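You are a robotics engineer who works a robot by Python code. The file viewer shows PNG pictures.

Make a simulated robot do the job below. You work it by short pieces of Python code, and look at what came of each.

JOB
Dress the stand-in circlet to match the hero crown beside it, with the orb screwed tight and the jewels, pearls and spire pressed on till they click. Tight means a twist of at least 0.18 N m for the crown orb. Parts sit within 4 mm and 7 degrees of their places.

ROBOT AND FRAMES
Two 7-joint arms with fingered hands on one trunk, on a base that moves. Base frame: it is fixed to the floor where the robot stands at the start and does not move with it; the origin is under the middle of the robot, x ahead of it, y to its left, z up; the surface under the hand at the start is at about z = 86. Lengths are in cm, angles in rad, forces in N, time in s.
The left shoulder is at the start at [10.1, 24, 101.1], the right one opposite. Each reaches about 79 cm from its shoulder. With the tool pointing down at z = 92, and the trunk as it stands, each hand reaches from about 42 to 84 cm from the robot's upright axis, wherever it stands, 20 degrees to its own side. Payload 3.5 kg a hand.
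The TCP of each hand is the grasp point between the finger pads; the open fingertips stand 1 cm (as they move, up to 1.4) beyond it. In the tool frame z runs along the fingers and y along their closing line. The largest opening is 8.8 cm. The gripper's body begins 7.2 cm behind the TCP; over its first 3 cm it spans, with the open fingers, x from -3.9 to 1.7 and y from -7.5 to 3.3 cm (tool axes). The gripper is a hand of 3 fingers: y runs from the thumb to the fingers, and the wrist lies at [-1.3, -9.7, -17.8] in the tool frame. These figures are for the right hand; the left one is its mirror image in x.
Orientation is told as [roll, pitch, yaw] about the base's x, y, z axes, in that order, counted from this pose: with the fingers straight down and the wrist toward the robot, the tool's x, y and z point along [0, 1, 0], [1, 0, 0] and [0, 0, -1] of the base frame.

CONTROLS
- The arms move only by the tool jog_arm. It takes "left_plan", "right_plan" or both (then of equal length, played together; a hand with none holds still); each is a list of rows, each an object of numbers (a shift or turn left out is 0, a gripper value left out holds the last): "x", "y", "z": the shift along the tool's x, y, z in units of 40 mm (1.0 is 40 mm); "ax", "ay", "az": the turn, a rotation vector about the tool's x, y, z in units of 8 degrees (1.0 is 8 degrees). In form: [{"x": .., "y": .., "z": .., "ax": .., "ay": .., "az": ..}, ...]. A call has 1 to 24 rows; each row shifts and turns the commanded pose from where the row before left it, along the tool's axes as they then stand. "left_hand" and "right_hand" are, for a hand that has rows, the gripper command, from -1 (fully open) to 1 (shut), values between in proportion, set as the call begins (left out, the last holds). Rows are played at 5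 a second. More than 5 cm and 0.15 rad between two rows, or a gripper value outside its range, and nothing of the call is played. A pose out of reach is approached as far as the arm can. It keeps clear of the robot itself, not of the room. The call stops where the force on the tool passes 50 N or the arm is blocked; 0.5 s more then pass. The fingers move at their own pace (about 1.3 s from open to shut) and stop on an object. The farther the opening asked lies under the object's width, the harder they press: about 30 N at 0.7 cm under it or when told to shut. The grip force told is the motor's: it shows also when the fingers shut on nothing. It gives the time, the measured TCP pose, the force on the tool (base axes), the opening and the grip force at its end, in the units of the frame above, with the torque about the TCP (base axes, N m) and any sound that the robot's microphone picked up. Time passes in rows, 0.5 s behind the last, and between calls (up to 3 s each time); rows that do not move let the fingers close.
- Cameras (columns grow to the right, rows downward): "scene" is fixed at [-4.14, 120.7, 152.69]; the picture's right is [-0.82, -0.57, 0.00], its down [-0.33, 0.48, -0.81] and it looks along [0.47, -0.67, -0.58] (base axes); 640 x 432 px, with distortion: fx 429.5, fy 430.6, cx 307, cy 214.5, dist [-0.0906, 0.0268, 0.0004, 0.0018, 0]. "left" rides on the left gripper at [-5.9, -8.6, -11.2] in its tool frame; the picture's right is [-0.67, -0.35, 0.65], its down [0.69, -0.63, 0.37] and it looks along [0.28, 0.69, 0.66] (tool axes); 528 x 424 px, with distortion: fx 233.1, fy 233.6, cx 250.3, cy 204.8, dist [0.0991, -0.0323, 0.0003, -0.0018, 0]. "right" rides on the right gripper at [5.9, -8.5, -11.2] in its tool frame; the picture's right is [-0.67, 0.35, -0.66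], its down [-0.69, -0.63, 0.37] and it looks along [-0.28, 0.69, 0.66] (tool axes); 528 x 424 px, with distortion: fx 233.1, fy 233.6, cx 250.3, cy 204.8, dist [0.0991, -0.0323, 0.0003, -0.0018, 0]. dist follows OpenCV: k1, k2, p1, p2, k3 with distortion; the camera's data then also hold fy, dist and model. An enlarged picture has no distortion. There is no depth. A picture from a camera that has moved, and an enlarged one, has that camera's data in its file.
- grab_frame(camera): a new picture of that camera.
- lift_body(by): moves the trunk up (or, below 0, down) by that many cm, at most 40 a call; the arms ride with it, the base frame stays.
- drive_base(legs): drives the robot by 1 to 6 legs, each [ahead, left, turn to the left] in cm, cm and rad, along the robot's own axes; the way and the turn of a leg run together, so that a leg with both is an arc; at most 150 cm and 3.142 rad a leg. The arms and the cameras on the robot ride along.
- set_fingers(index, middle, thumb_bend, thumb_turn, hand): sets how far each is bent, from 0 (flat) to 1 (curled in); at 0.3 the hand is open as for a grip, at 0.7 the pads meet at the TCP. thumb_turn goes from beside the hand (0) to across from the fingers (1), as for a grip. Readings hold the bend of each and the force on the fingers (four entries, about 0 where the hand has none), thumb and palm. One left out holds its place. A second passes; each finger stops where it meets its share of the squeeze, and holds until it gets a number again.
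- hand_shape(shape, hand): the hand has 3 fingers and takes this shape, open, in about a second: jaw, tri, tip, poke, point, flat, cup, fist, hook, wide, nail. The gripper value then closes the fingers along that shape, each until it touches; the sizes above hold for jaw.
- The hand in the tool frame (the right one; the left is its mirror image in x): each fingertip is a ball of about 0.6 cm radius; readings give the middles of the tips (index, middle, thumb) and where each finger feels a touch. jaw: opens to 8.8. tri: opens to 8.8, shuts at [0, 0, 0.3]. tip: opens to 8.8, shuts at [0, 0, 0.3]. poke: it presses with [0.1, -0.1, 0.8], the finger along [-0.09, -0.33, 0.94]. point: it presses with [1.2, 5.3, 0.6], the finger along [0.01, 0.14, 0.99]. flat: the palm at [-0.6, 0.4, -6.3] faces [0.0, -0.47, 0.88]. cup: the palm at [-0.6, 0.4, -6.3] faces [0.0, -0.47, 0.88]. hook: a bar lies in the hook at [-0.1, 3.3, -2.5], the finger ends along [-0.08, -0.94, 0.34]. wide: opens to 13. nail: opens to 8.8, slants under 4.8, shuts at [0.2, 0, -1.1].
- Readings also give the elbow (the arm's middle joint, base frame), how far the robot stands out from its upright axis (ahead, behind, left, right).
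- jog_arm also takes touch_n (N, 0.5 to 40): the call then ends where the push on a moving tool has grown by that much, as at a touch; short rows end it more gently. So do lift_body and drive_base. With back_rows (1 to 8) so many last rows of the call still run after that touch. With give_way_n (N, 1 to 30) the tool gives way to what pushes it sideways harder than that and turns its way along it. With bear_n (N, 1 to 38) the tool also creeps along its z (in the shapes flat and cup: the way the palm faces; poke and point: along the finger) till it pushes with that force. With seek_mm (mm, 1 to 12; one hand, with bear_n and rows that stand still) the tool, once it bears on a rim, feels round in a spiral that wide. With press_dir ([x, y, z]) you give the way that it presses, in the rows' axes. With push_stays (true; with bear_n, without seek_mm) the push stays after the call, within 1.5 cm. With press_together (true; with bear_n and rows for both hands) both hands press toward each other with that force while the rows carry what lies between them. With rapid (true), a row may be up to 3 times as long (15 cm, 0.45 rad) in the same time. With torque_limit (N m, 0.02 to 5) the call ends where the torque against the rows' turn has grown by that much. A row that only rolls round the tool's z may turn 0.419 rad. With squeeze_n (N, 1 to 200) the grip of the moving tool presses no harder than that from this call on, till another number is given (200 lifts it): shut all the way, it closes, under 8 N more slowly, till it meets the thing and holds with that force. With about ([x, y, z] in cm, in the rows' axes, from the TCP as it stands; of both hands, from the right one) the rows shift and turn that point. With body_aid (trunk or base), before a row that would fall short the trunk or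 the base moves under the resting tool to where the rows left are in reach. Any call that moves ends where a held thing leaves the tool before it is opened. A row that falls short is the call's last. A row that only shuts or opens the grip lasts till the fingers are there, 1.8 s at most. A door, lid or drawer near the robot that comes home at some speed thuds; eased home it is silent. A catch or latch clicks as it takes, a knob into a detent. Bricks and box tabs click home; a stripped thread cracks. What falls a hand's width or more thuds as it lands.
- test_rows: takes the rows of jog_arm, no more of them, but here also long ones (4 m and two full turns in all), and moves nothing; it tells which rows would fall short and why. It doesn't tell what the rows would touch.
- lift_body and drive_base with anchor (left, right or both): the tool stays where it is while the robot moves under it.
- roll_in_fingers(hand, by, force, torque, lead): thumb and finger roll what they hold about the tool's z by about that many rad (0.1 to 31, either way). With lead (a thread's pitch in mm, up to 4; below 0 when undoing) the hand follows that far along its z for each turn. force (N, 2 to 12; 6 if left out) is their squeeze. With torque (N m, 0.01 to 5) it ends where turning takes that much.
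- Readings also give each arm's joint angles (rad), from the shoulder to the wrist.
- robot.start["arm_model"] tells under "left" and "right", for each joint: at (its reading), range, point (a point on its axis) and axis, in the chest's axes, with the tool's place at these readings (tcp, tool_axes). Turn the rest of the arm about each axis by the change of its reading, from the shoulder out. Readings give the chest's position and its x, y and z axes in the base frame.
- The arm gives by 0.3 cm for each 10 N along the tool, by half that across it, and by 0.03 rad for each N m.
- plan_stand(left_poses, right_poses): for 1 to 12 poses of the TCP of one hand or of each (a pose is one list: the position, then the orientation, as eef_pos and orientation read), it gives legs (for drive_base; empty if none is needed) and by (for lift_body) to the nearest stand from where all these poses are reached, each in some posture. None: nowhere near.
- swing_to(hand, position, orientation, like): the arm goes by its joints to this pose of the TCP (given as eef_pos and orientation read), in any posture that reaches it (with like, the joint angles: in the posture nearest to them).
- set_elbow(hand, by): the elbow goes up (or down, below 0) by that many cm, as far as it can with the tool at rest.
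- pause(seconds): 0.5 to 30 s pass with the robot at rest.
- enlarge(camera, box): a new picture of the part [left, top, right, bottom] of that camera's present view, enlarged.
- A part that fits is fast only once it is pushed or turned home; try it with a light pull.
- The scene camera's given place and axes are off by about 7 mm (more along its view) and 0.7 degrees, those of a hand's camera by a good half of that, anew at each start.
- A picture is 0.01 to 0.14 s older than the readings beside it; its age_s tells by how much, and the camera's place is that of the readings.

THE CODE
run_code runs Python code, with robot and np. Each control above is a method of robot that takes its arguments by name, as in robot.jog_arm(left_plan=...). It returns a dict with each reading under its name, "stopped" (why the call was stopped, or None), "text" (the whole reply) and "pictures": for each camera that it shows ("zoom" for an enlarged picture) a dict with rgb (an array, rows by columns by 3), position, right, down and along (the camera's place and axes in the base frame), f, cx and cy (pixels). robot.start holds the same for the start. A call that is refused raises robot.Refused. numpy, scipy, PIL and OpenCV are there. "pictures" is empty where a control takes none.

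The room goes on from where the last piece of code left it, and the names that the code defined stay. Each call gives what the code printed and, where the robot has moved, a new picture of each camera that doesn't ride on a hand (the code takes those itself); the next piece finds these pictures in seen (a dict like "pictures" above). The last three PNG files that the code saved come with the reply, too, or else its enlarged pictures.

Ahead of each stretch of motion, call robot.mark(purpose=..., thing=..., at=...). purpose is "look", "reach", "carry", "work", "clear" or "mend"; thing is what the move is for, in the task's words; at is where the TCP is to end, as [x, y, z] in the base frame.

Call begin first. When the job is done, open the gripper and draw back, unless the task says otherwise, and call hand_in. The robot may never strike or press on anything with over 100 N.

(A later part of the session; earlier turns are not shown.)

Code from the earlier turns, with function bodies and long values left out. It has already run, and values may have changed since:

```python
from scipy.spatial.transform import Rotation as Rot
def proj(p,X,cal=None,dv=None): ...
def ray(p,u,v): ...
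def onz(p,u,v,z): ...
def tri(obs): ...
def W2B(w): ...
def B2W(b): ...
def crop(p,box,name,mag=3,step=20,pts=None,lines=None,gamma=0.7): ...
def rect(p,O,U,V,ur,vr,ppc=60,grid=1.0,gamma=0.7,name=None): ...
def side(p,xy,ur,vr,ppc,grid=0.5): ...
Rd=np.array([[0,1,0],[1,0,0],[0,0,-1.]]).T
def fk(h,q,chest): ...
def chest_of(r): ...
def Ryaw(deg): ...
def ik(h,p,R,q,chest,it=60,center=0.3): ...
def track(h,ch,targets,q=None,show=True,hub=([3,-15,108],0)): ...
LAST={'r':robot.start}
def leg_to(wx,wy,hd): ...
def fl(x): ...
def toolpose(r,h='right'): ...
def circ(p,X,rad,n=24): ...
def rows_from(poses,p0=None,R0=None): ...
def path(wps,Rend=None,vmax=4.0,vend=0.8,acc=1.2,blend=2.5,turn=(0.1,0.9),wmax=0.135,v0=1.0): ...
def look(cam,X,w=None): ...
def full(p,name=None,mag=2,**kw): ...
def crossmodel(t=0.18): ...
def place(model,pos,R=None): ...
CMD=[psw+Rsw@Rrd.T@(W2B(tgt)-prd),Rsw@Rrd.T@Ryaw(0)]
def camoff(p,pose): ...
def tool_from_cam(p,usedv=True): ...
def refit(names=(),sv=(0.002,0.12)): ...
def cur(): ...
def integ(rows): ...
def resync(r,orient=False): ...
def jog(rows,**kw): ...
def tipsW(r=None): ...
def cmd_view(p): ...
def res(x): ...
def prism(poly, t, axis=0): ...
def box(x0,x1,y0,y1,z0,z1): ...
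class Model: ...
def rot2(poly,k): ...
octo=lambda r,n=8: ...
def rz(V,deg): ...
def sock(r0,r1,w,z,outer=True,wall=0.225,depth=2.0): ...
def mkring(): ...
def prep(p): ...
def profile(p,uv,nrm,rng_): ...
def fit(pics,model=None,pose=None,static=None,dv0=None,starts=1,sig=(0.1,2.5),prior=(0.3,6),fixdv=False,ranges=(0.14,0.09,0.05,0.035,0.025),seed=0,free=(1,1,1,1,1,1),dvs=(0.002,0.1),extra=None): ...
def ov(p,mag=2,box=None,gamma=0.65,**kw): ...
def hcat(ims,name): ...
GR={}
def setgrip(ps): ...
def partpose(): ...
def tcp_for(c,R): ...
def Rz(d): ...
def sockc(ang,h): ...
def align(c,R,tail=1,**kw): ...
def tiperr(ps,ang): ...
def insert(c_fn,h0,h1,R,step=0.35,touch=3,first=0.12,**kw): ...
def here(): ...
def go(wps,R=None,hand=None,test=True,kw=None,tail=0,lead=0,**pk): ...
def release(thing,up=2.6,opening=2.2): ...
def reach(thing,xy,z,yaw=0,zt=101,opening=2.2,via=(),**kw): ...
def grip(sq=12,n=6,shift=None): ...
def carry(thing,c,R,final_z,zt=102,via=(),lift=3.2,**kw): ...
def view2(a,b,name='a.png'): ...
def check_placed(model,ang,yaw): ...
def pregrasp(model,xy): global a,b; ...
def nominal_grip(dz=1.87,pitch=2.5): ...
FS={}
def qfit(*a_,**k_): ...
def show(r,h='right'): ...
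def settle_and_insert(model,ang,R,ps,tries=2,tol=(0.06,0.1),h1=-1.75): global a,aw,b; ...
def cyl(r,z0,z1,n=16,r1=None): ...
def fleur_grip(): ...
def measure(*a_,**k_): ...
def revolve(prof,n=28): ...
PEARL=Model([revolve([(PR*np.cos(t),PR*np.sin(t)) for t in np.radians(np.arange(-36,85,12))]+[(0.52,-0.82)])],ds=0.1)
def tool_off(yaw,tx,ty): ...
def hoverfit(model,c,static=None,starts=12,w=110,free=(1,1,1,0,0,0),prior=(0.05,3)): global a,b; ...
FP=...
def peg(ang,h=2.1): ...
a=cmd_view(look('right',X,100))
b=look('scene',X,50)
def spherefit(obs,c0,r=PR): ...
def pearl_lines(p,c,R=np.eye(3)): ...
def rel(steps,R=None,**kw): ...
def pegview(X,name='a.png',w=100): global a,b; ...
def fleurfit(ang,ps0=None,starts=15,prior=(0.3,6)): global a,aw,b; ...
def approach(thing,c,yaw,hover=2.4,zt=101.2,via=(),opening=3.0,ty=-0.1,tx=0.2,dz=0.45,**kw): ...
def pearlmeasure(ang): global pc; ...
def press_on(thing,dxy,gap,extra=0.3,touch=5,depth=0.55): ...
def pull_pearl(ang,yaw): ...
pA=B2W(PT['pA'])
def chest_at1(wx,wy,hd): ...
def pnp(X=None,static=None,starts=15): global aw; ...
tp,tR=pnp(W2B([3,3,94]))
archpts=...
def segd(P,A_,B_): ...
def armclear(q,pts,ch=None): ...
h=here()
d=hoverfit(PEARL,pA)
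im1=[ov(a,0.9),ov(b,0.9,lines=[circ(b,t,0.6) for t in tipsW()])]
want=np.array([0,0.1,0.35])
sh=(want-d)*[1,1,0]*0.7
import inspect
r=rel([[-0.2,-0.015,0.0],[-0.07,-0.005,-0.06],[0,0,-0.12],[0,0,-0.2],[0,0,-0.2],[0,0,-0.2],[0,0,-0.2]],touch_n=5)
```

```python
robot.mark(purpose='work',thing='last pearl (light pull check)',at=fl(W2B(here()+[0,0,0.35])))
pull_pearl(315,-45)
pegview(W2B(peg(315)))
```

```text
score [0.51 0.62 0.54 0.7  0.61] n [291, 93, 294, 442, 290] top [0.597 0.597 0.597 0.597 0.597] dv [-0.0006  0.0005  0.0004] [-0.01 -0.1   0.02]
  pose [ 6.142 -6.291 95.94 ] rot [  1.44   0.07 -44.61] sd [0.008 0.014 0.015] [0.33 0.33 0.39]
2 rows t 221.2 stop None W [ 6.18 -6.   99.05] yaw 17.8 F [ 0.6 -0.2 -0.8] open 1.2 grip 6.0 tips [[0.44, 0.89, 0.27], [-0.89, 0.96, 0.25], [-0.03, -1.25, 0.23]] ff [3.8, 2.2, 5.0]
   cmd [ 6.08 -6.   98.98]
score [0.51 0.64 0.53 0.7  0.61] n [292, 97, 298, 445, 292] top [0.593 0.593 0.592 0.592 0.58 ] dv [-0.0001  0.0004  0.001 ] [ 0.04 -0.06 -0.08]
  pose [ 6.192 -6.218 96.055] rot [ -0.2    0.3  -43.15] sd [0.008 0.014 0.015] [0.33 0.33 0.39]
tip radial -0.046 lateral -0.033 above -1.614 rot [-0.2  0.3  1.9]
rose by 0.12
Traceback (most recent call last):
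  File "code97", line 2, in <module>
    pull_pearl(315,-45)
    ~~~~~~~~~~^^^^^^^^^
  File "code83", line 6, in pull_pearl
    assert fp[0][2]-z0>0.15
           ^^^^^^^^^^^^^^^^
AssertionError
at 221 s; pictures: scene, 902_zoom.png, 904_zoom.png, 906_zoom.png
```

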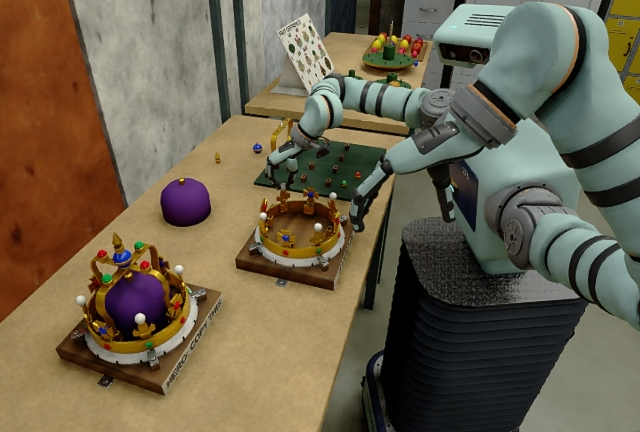

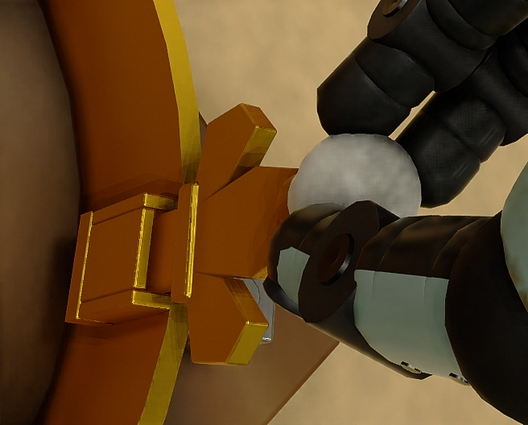

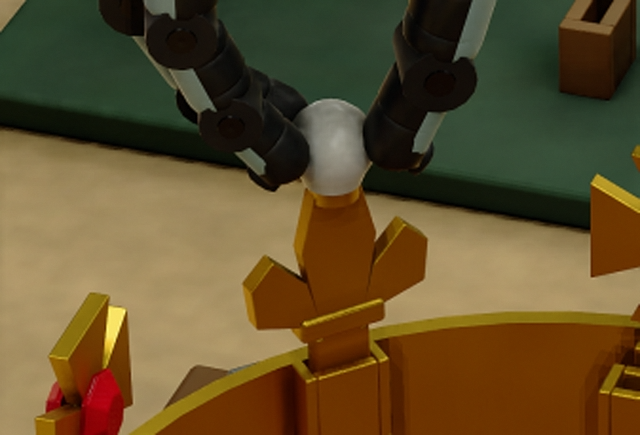

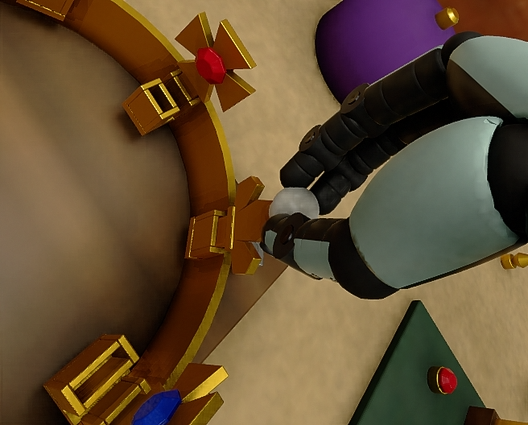

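```python
robot.mark(purpose='work',thing='fleur with last pearl (seat again)',at=fl(W2B(here()+[0,0,-0.2])))
r=rel([[0,0,-0.1],[0,0,-0.1]],touch_n=3); FP[315]=(sockc(315,-1.75),Rz(-45))
fp=fleurfit(315); tiperr(fp,315)
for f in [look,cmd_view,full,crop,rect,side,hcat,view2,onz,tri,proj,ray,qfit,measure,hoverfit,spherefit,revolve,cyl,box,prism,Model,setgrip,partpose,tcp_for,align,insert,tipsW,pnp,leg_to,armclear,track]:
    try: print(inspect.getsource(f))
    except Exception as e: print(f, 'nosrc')
```

```text
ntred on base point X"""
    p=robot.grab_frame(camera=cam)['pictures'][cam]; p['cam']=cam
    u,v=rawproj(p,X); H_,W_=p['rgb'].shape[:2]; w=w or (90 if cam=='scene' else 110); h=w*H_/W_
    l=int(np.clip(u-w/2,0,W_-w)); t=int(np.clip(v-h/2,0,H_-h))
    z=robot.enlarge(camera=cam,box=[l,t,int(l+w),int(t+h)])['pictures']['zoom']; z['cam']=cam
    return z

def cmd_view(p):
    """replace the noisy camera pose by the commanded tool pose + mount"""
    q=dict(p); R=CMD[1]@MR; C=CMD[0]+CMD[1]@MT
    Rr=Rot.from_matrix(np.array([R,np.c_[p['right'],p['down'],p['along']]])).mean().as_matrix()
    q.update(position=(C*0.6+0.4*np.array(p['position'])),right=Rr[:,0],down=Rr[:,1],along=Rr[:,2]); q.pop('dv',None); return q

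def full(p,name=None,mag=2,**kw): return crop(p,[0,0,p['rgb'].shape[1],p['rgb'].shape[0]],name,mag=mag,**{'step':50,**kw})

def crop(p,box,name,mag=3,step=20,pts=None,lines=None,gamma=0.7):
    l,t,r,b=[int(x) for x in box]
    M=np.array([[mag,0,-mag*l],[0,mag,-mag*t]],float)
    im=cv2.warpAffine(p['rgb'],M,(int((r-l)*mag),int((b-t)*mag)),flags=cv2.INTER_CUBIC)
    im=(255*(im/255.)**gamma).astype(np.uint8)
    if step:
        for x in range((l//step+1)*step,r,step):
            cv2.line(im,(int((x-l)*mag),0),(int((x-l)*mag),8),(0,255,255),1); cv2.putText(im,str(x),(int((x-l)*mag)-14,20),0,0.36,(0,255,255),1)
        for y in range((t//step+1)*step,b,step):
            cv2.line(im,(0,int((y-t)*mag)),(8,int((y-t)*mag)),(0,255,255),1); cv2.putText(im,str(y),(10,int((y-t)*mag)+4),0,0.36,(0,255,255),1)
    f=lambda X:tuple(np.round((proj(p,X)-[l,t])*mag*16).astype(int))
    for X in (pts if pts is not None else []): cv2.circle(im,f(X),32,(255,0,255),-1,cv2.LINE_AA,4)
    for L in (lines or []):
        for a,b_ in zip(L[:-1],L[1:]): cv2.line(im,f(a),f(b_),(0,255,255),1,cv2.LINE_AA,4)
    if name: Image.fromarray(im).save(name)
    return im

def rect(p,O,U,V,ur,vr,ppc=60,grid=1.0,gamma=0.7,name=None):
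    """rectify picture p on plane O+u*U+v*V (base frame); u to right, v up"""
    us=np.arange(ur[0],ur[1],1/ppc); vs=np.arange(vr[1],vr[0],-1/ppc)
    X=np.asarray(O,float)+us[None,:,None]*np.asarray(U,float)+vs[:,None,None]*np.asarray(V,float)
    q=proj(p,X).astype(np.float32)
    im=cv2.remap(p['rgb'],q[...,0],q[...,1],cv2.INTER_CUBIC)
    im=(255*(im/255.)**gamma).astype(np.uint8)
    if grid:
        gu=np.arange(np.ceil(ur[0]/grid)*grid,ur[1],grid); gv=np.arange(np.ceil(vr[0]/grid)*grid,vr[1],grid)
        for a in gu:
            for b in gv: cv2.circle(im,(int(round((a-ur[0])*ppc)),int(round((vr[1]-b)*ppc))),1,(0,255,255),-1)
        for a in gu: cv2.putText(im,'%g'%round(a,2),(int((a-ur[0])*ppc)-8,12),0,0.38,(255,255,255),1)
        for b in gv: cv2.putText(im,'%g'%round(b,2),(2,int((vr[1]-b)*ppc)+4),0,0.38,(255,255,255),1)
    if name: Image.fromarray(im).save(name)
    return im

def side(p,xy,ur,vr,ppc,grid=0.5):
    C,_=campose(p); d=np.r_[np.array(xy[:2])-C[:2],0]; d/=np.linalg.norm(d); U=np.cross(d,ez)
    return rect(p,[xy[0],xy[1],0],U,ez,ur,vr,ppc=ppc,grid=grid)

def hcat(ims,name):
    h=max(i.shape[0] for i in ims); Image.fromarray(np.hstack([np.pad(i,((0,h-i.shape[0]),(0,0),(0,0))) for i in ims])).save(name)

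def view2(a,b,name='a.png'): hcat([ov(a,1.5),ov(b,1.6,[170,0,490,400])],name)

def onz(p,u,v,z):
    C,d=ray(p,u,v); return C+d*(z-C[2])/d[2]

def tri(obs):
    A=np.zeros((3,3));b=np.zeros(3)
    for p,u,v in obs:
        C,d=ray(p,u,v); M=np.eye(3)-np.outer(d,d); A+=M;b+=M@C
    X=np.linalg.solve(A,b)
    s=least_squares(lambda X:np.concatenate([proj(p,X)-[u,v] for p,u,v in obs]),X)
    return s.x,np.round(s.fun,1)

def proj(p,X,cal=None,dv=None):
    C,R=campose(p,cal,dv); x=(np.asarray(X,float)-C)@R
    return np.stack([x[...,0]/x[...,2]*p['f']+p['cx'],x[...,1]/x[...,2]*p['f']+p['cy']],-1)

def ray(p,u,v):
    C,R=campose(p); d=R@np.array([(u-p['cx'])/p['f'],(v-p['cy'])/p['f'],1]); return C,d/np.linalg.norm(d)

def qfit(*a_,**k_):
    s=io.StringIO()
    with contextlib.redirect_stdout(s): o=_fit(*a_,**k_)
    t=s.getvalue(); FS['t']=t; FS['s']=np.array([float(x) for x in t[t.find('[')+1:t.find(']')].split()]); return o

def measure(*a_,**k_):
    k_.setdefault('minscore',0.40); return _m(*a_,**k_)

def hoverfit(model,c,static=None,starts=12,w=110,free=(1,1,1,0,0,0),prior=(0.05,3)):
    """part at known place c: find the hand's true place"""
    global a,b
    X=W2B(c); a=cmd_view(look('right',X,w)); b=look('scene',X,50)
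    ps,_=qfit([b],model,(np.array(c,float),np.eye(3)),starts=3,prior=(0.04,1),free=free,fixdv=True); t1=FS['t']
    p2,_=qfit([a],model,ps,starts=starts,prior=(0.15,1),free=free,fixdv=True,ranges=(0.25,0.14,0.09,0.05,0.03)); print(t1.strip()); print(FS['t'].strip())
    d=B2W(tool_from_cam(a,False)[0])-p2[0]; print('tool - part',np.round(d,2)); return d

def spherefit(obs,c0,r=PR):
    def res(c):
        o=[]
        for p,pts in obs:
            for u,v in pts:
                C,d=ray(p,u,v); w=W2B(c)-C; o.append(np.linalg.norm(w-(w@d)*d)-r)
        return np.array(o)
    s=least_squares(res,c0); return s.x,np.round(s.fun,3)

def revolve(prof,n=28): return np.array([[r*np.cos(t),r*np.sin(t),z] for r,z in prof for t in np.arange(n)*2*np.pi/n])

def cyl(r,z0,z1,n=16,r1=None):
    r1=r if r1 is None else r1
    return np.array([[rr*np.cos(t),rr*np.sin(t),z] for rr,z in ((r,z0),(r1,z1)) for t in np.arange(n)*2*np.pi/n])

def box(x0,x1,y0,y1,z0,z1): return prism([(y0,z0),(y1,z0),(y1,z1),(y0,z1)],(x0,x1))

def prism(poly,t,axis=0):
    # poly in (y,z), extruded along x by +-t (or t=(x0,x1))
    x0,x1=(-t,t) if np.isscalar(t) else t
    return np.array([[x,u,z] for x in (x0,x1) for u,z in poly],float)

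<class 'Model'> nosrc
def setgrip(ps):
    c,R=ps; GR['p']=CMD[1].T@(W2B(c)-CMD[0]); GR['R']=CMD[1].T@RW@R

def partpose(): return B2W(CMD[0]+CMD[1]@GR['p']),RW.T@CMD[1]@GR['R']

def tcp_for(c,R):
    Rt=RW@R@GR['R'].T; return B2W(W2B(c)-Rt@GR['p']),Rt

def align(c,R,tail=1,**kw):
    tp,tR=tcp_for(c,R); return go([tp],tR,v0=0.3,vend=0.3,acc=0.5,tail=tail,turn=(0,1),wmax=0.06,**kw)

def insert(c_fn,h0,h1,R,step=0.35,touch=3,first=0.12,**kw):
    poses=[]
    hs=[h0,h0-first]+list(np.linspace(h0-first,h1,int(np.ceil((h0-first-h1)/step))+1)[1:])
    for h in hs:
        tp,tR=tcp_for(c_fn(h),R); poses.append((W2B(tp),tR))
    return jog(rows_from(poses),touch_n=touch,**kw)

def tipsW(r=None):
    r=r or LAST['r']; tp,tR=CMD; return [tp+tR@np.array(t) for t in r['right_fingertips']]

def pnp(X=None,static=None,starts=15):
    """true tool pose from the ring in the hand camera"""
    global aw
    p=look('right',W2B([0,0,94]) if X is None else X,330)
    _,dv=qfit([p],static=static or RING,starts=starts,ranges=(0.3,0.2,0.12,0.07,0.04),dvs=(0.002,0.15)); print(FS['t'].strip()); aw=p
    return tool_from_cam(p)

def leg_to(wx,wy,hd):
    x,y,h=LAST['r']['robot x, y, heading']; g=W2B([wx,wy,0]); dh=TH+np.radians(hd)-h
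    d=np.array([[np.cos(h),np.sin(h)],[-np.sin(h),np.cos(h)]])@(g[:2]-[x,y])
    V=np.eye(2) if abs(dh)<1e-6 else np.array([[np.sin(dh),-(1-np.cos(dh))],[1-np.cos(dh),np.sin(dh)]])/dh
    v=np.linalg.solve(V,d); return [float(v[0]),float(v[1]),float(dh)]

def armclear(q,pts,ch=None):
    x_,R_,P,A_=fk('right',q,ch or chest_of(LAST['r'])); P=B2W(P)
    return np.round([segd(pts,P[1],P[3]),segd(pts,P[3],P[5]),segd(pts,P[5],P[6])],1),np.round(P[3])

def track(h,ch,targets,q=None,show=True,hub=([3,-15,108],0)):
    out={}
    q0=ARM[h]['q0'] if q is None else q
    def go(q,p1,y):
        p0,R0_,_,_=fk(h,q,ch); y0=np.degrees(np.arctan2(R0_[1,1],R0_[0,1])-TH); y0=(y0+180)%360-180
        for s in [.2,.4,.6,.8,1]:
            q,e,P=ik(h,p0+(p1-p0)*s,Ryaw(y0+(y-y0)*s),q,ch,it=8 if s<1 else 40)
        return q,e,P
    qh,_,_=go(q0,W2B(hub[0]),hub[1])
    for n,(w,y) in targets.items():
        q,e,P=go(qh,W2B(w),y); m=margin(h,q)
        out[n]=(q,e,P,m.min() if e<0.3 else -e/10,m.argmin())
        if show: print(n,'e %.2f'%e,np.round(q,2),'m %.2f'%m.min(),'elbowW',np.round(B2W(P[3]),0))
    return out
at 222 s; pictures: scene, 910_zoom.png, 912_zoom.png, 914_zoom.png
```

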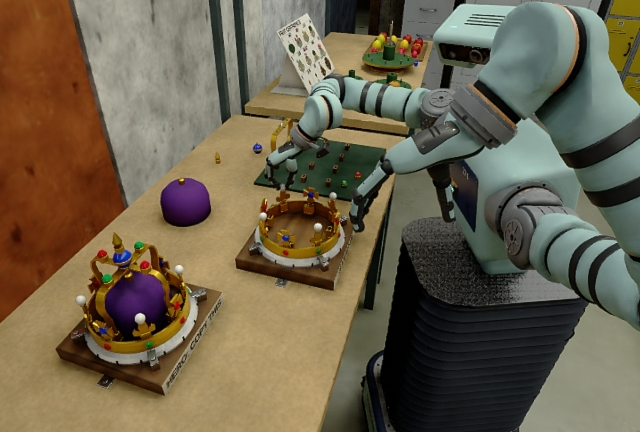

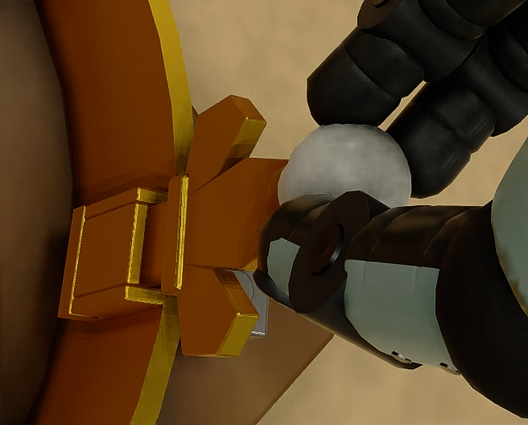

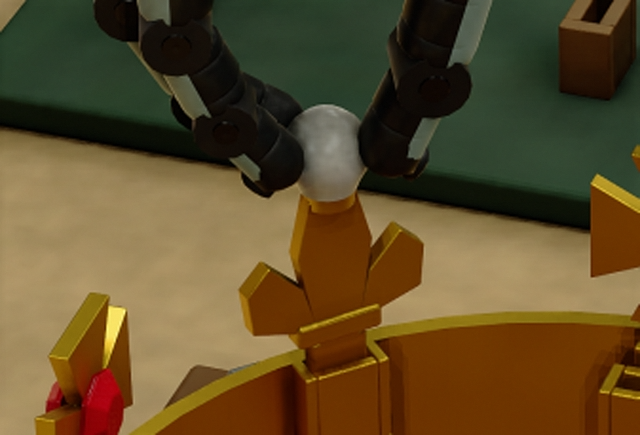

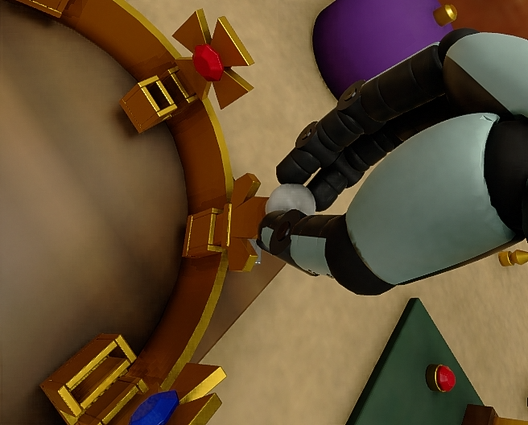

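```python
show(LAST['r']); print(here()); tiperr(fp,315)
Xk=W2B([33.3,-4.5,96.3])
ak=cmd_view(look('right',Xk,70)); bk=look('scene',Xk,40); bc=look('scene',W2B([33.3,-4.5,91]),90)
hcat([full(ak,None,1.2,pts=[Xk]),full(bk,None,1.2,pts=[Xk])],'a.png')
full(bc,'b.png',1.6,pts=[Xk,W2B([33.3,-4.5,86.07])])
```

```text
t 222.1 stop None W [ 6.21 -6.   98.85] yaw 17.8 F [ 0.7 -0.4  0.3] open 1.05 grip 5.5 tips [[0.49, 0.93, 0.29], [-0.89, 0.96, 0.25], [0.02, -1.21, 0.33]] ff [2.9, 2.1, 4.6]
[ 6.07958173 -5.99967734 98.78304896]
tip radial -0.020 lateral 0.011 above -1.733 rot [-0.7  0.1  1.8]
at 222 s; pictures: a.png, b.png
```

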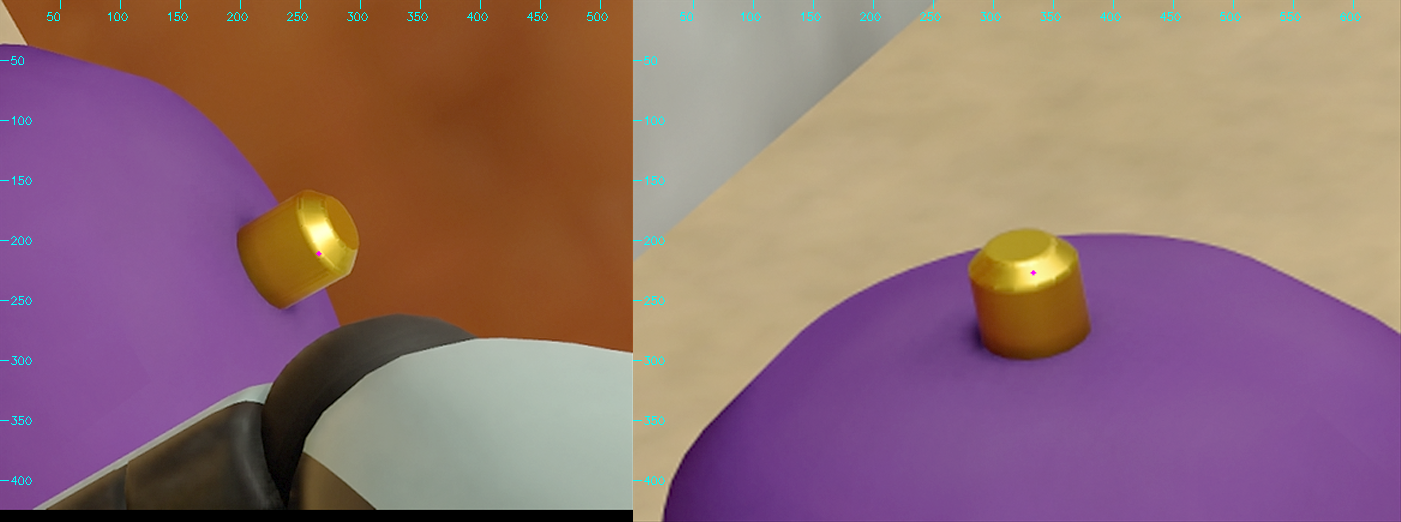

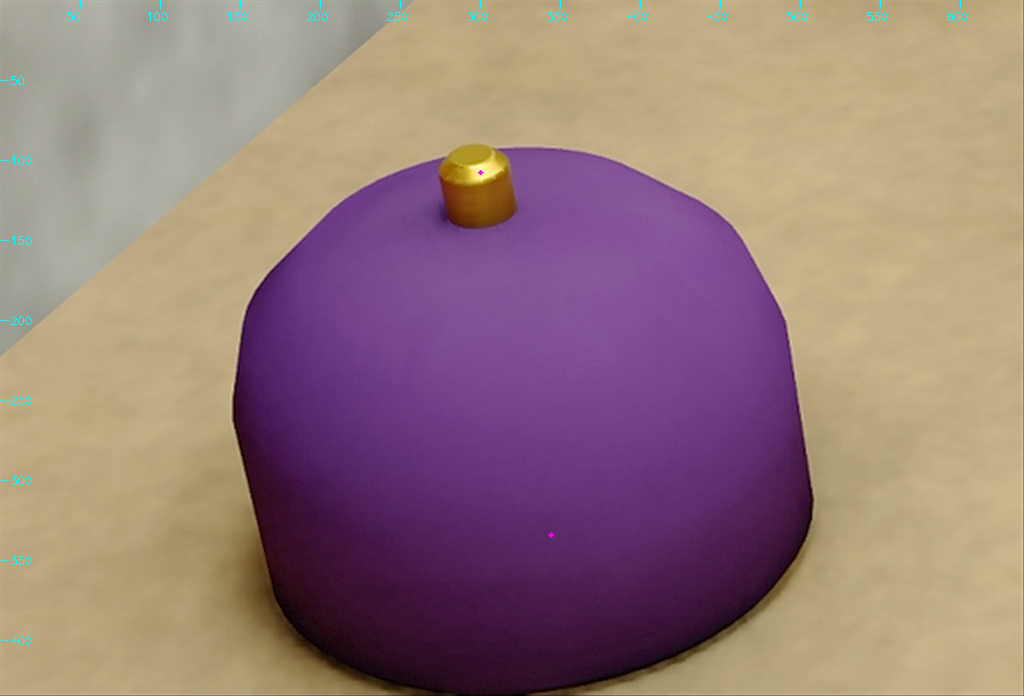

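```python
X,e=tri([(ak,283,188),(bk,324.5,203.5)]); print(B2W(X),e)
```

```text
[33.23035179 -4.2841733  96.88536071] [ 1.8 -0.1  0.2  1.6]
(pics, model=None, pose=None, static=None, dv0=None, starts=1, sig=(0.1, 2.5), prior=(0.3, 6), fixdv=False, ranges=(0.14, 0.09, 0.05, 0.035, 0.025), seed=0, free=(1, 1, 1, 1, 1, 1), dvs=(0.002, 0.1), extra=None)
(s, solids, ds=0.12, occl=(), only_top=False, minlen=0.0)
at 222 s; pictures: none, as the robot has not moved
```

```python
def rings(c,prof,n=48):
    t=np.linspace(0,2*np.pi,n+1)
    return [W2B(np.c_[c[0]+r*np.cos(t),c[1]+r*np.sin(t),np.full(n+1,c[2]+z)]) for r,z in prof]
kc=np.array([33.23,-4.28,96.89])
kp=[(0.48,0),(0.8,-0.32),(0.8,-1.5)]
cp=[(6.35,-10.82),(6.35,-6.3),(5.4,-3.8),(3.3,-2.1)]
hcat([crop(ak,[180,120,360,300],None,3.5,lines=rings(kc,kp)),crop(bk,[240,150,420,330],None,3.5,lines=rings(kc,kp))],'a.png')
full(bc,'b.png',1.6,lines=rings(kc,cp))
```

```text
at 222 s; pictures: a.png, b.png
```

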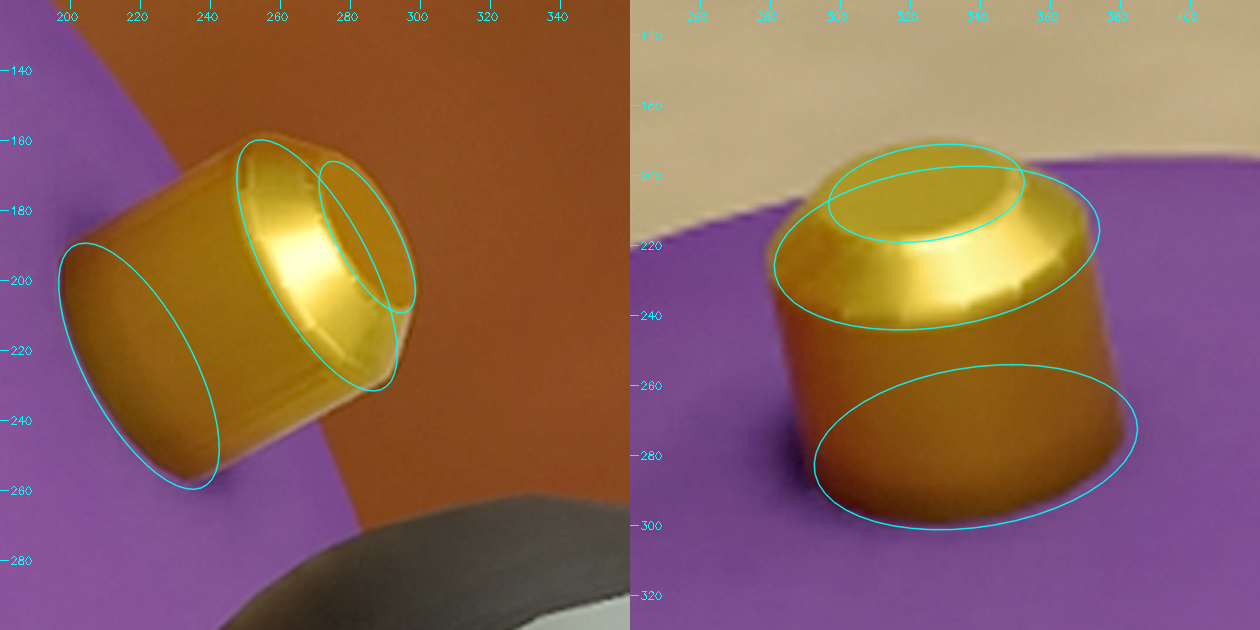

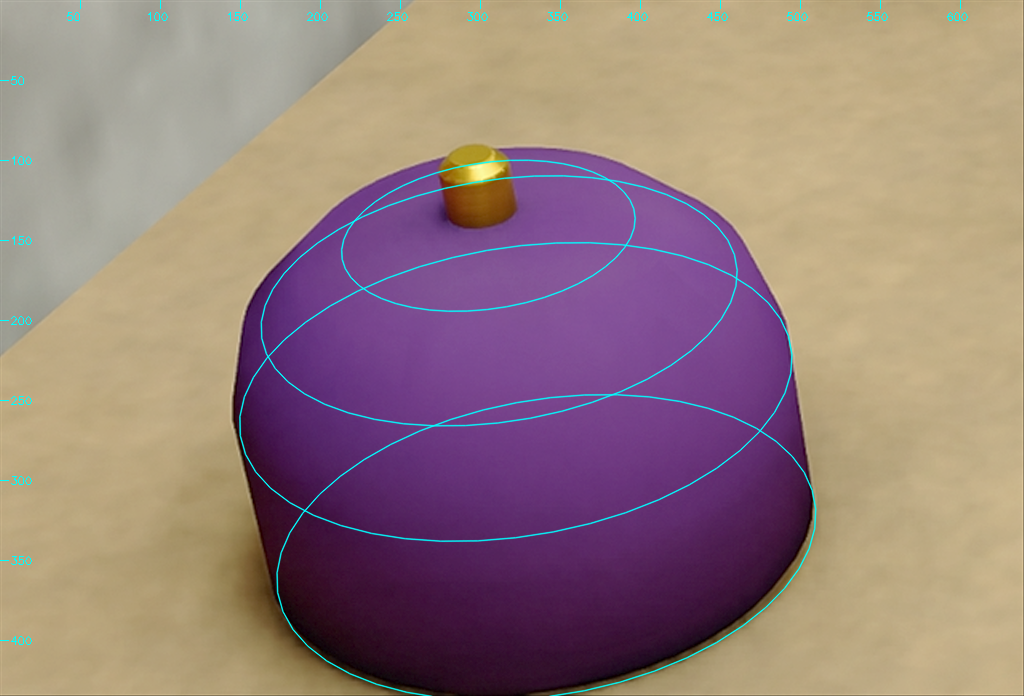

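```python
KNOB=Model([revolve([(0.8,-1.5),(0.8,-0.31),(0.48,0)],n=20)],ds=0.1)
r=release('last pearl',up=2.8,opening=3.0)
r=approach('cap',kc+[0,0,-0.8],18,hover=2.6,zt=101.4,opening=3.2,ty=0,tx=0.15,dz=0.4)
Xk=W2B(kc+[0,0,-0.7])
a=cmd_view(look('right',Xk,130)); b=look('scene',Xk,50)
hcat([full(a,None,1.3,step=0,lines=rings(kc,kp)),full(b,None,1.2,step=0,lines=rings(kc,kp))],'a.png')
```

```text
5 rows t 224.6 stop None W [  6.37  -5.78 101.58] yaw 17.8 F [-0.2 -0.   0.4] open 2.83 grip 0.0 tips [[0.65, 2.13, 0.31], [-0.94, 2.02, 0.27], [0.05, -2.17, 0.36]] ff [0.0, 0.2, 0.0]
   cmd [  6.08  -6.   101.58]
13 rows t 228.1 stop None W [33.11 -4.12 98.77] yaw 17.9 F [0.5 0.  0.5] open 3.05 grip 0.0 tips [[0.46, 2.1, 0.38], [-0.95, 2.24, 0.26], [0.05, -2.17, 0.36]] ff [0.0, 0.0, 0.0]
   cmd [33.18 -4.14 98.69]
at 228 s; pictures: scene, a.png
```

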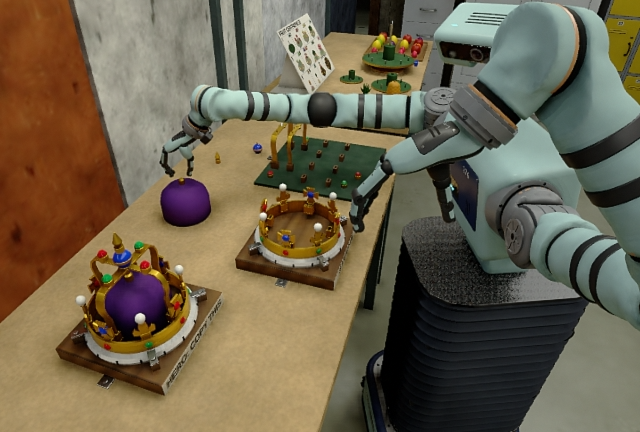

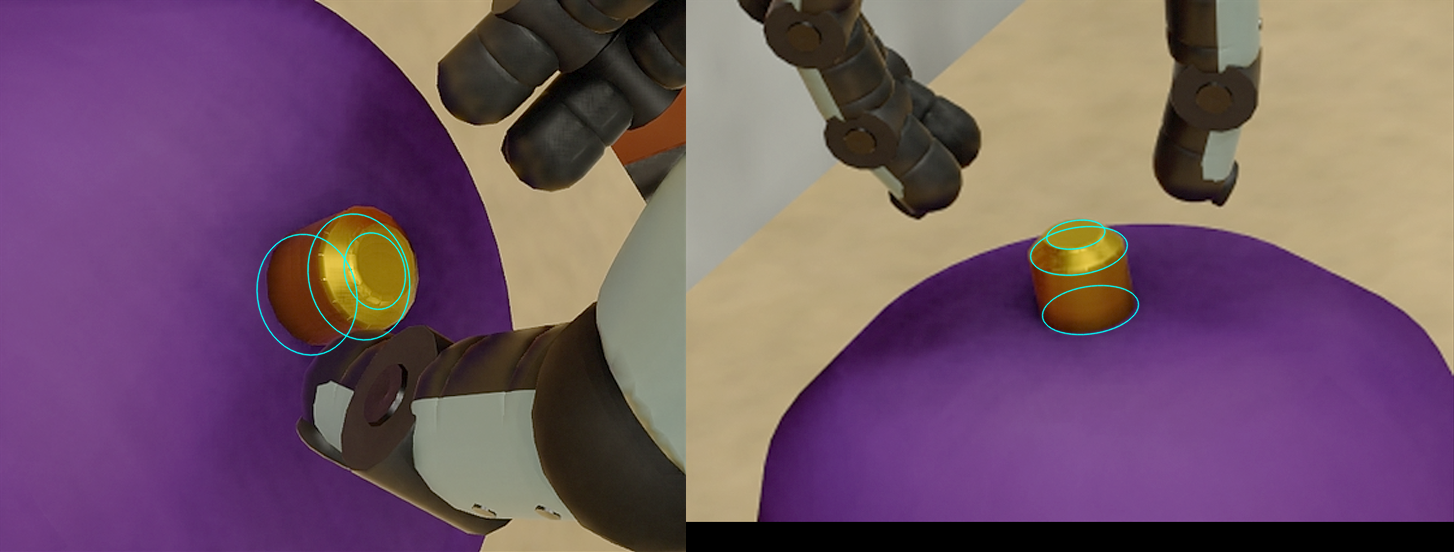

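```python
ps,_=qfit([a,b],KNOB,(kc,np.eye(3)),starts=15,prior=(0.3,1),free=(1,1,1,0,0,0),fixdv=True,sig=(0.12,0),ranges=(0.25,0.14,0.09,0.05,0.03)); print(FS['t'])
print('tool-part',np.round(B2W(tool_from_cam(a,False)[0])-ps[0],2), 'cmd-part',np.round(here()-ps[0],2))
ps2,_=qfit([a],KNOB,(np.r_[ps[0][:2],96.87],np.eye(3)),starts=15,prior=(0.3,1),free=(1,1,0,0,0,0),fixdv=True,sig=(0.12,0),ranges=(0.25,0.14,0.09,0.05,0.03)); print(FS['t'])
hcat([full(a,None,1.3,step=0,lines=rings(ps[0],kp)),full(b,None,1.2,step=0,lines=rings(ps[0],kp))],'a.png')
# reach check for the carry
rows=rows_from(path([[33.2,-4.2,96.5],[33.2,-4.2,100],[22,-2.8,111.3],[0,0,111.3],[0,0,105]]))
print(len(rows)); print(robot.test_rows(right_plan=rows[:24])['text'])
```

```text
score [0.61 0.44] n [154, 144] top [0.546 0.546 0.536 0.536 0.533] dv [0. 0. 0.] [0. 0. 0.]
  pose [33.393 -4.276 96.912] rot [0. 0. 0.] sd [0.018 0.012 0.021] [0. 0. 0.]

tool-part [-0.22  0.17  1.78] cmd-part [-0.21  0.14  1.78]
score [0.62] n [154] top [0.616 0.616 0.616 0.616 0.616] dv [0. 0. 0.] [0. 0. 0.]
  pose [33.438 -4.285 96.87 ] rot [0. 0. 0.] sd [0.011 0.009 0.   ] [0. 0. 0.]

15
every row is in reach
right fingertips at the last pose, as now bent (base frame): [[44.1, 58.3, 104.7], [45.0, 57.2, 104.7], [40.9, 55.4, 104.7]]
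at 228 s; pictures: scene, a.png
```

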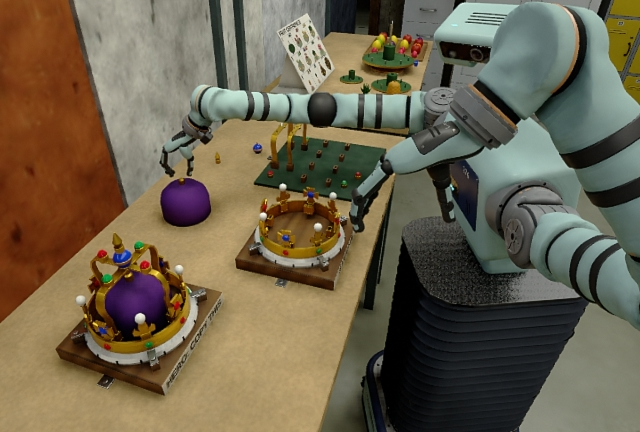

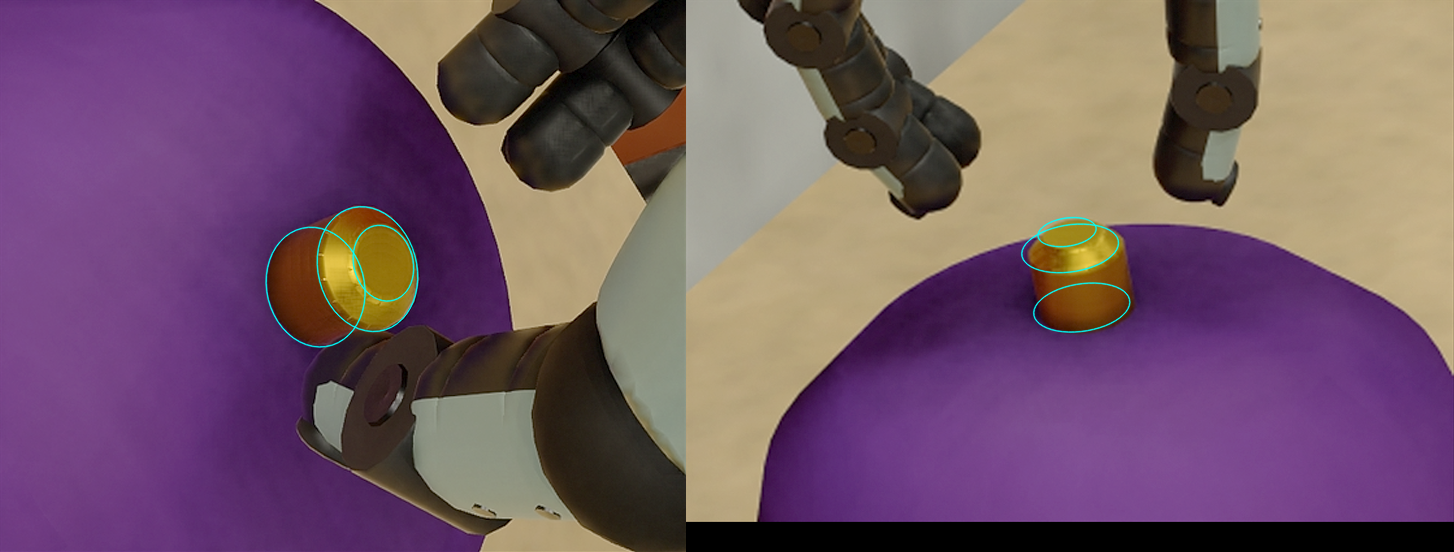

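```python
kc2=np.array([33.42,-4.28,96.88])
t=np.r_[kc2[:2]+tool_off(18,0.15,0),96.47]
robot.mark(purpose='reach',thing='cap',at=fl(W2B(t)))
r=go([t+[0,0,1.2],t],v0=0.5,vend=0.3,acc=0.5,blend=0.8,kw={'touch_n':4})
r=grip(9,7)
a=cmd_view(look('right',Xk,130)); b=look('scene',Xk,50)
hcat([full(a,None,1.3,step=0,lines=rings(kc2,kp)),full(b,None,1.2,step=0,lines=rings(kc,kp))],'a.png')
```

```text
4 rows t 229.5 stop None W [33.54 -4.21 96.49] yaw 17.9 F [ 0.5  0.5 -0.5] open 3.05 grip 0.0 tips [[0.46, 2.1, 0.38], [-0.95, 2.24, 0.26], [0.05, -2.17, 0.36]] ff [0.1, 0.0, 0.0]
   cmd [33.37 -4.14 96.47]
7 rows t 232.2 stop None W [33.53 -4.2  96.49] yaw 17.9 F [ 0.2 -0.1 -0.1] open 0.97 grip 9.0 tips [[0.49, 1.1, 0.34], [-0.93, 0.88, 0.31], [-0.03, -1.05, 0.27]] ff [5.7, 3.1, 8.3]
   cmd [33.37 -4.14 96.47]
at 232 s; pictures: scene, a.png
```

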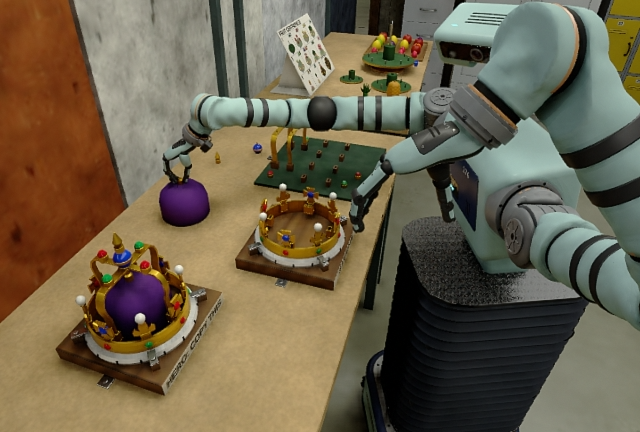

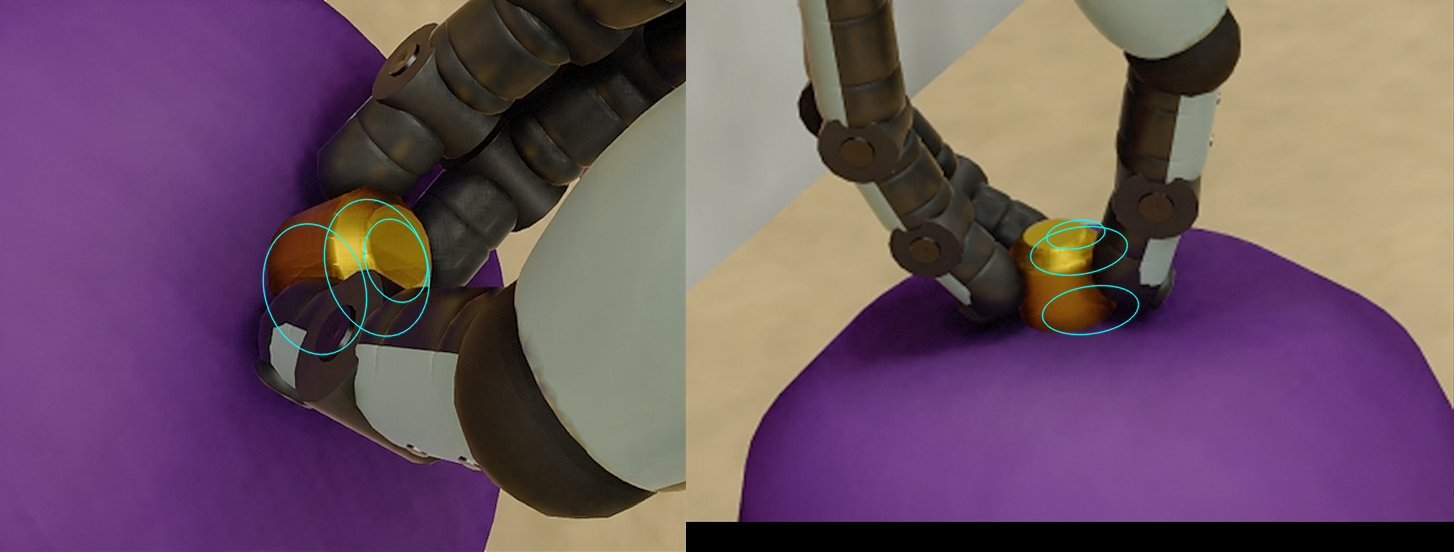

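```python
robot.mark(purpose='carry',thing='cap',at=fl(W2B([0,0,100.7])))
h=here()
r=go([h+[0,0,1.5],h+[-1.2,0.15,3.6]],v0=0.3,vend=1.0,acc=0.5,blend=1.2)
bc=look('scene',W2B(here()+[0,0,-5]),90); a=cmd_view(look('right',W2B(here()+[0,0,-0.3]),130))
k1=here()+(kc+[0.25,0,0]-h)
cp=[(6.4,-10.8),(6.4,-6.2),(5.6,-3.6),(3.4,-2.0)]
hcat([full(a,None,1.2,step=0),full(bc,None,1.4,step=0,lines=rings(k1,cp+kp))],'a.png')
```

```text
4 rows t 233.4 stop None W [32.27 -4.12 99.86] yaw 17.9 F [-0.5  0.3 -1.4] open 0.97 grip 9.4 tips [[0.49, 1.1, 0.34], [-0.93, 0.88, 0.31], [-0.03, -1.05, 0.27]] ff [5.5, 3.2, 8.3]
   cmd [ 32.17  -3.99 100.07]
at 233 s; pictures: scene, a.png
```

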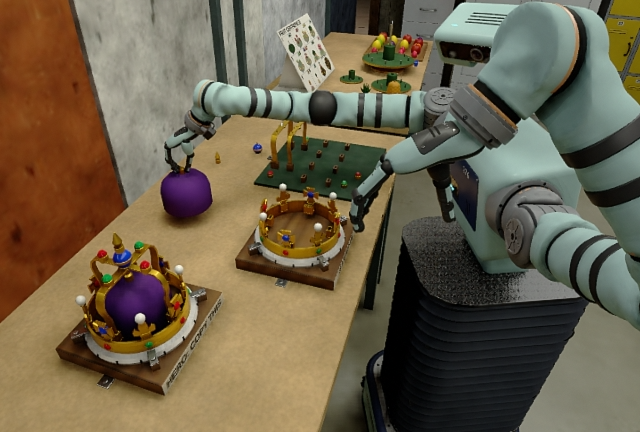

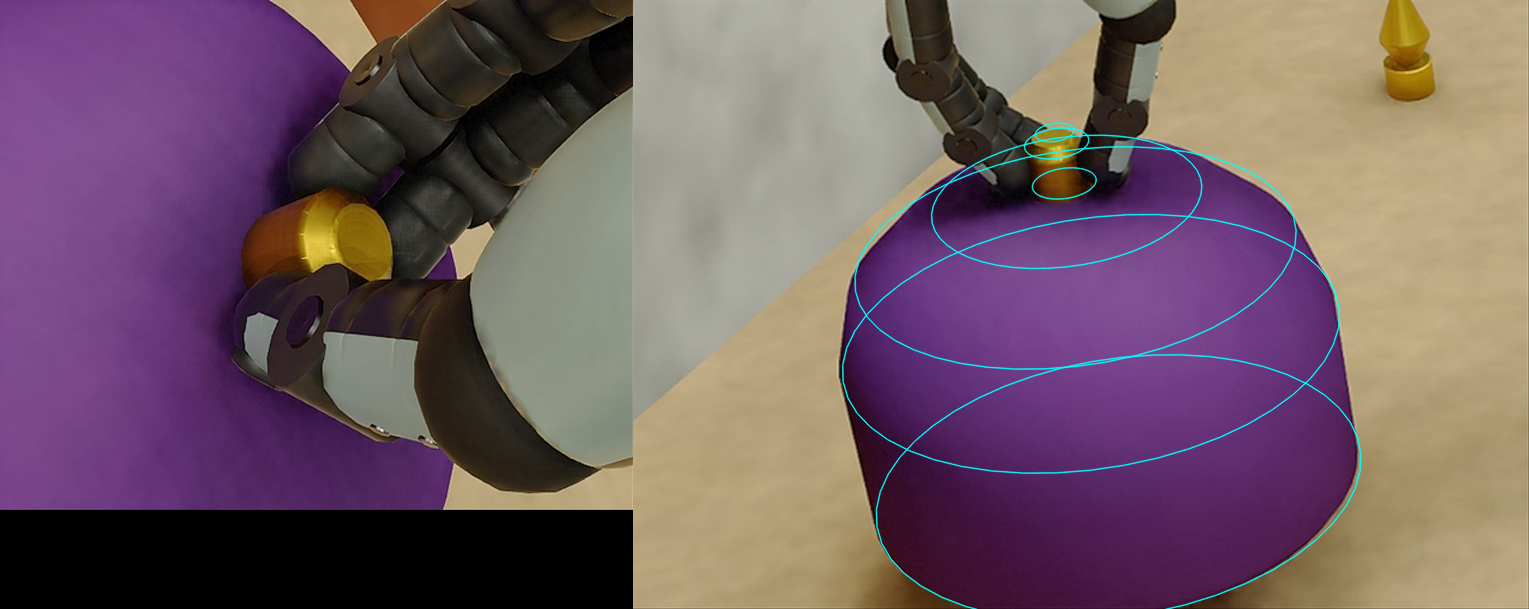

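```python
h=here()
r=go([[22,-2.6,111.4],[-0.1,0.14,111.4],[-0.1,0.14,105.0]],v0=1.0,vend=0.4,acc=0.7,vmax=3.2,blend=[6,1.6],tail=1)
bc=look('scene',W2B([0,0,98]),150); a=cmd_view(look('right',W2B([0,0,98]),330)); al=look('left',W2B([0,0,98]),200)
k1=np.array([0,0,105.4])
hcat([full(a,None,1.2,step=0,lines=rings(k1,cp[:2]+kp)),full(bc,None,1.4,step=0,lines=rings(k1,cp[:2]+kp))],'a.png')
full(al,'b.png',1.6,step=0,lines=rings(k1,cp[:2]+kp))
```

```text
19 rows t 237.3 stop None W [  0.07   0.11 105.05] yaw 17.9 F [-0.3 -0.5 -1.2] open 0.97 grip 9.1 tips [[0.49, 1.1, 0.34], [-0.93, 0.88, 0.31], [-0.03, -1.05, 0.27]] ff [5.5, 3.7, 7.9]
   cmd [ -0.1    0.14 105.  ]
at 237 s; pictures: scene, a.png, b.png
```

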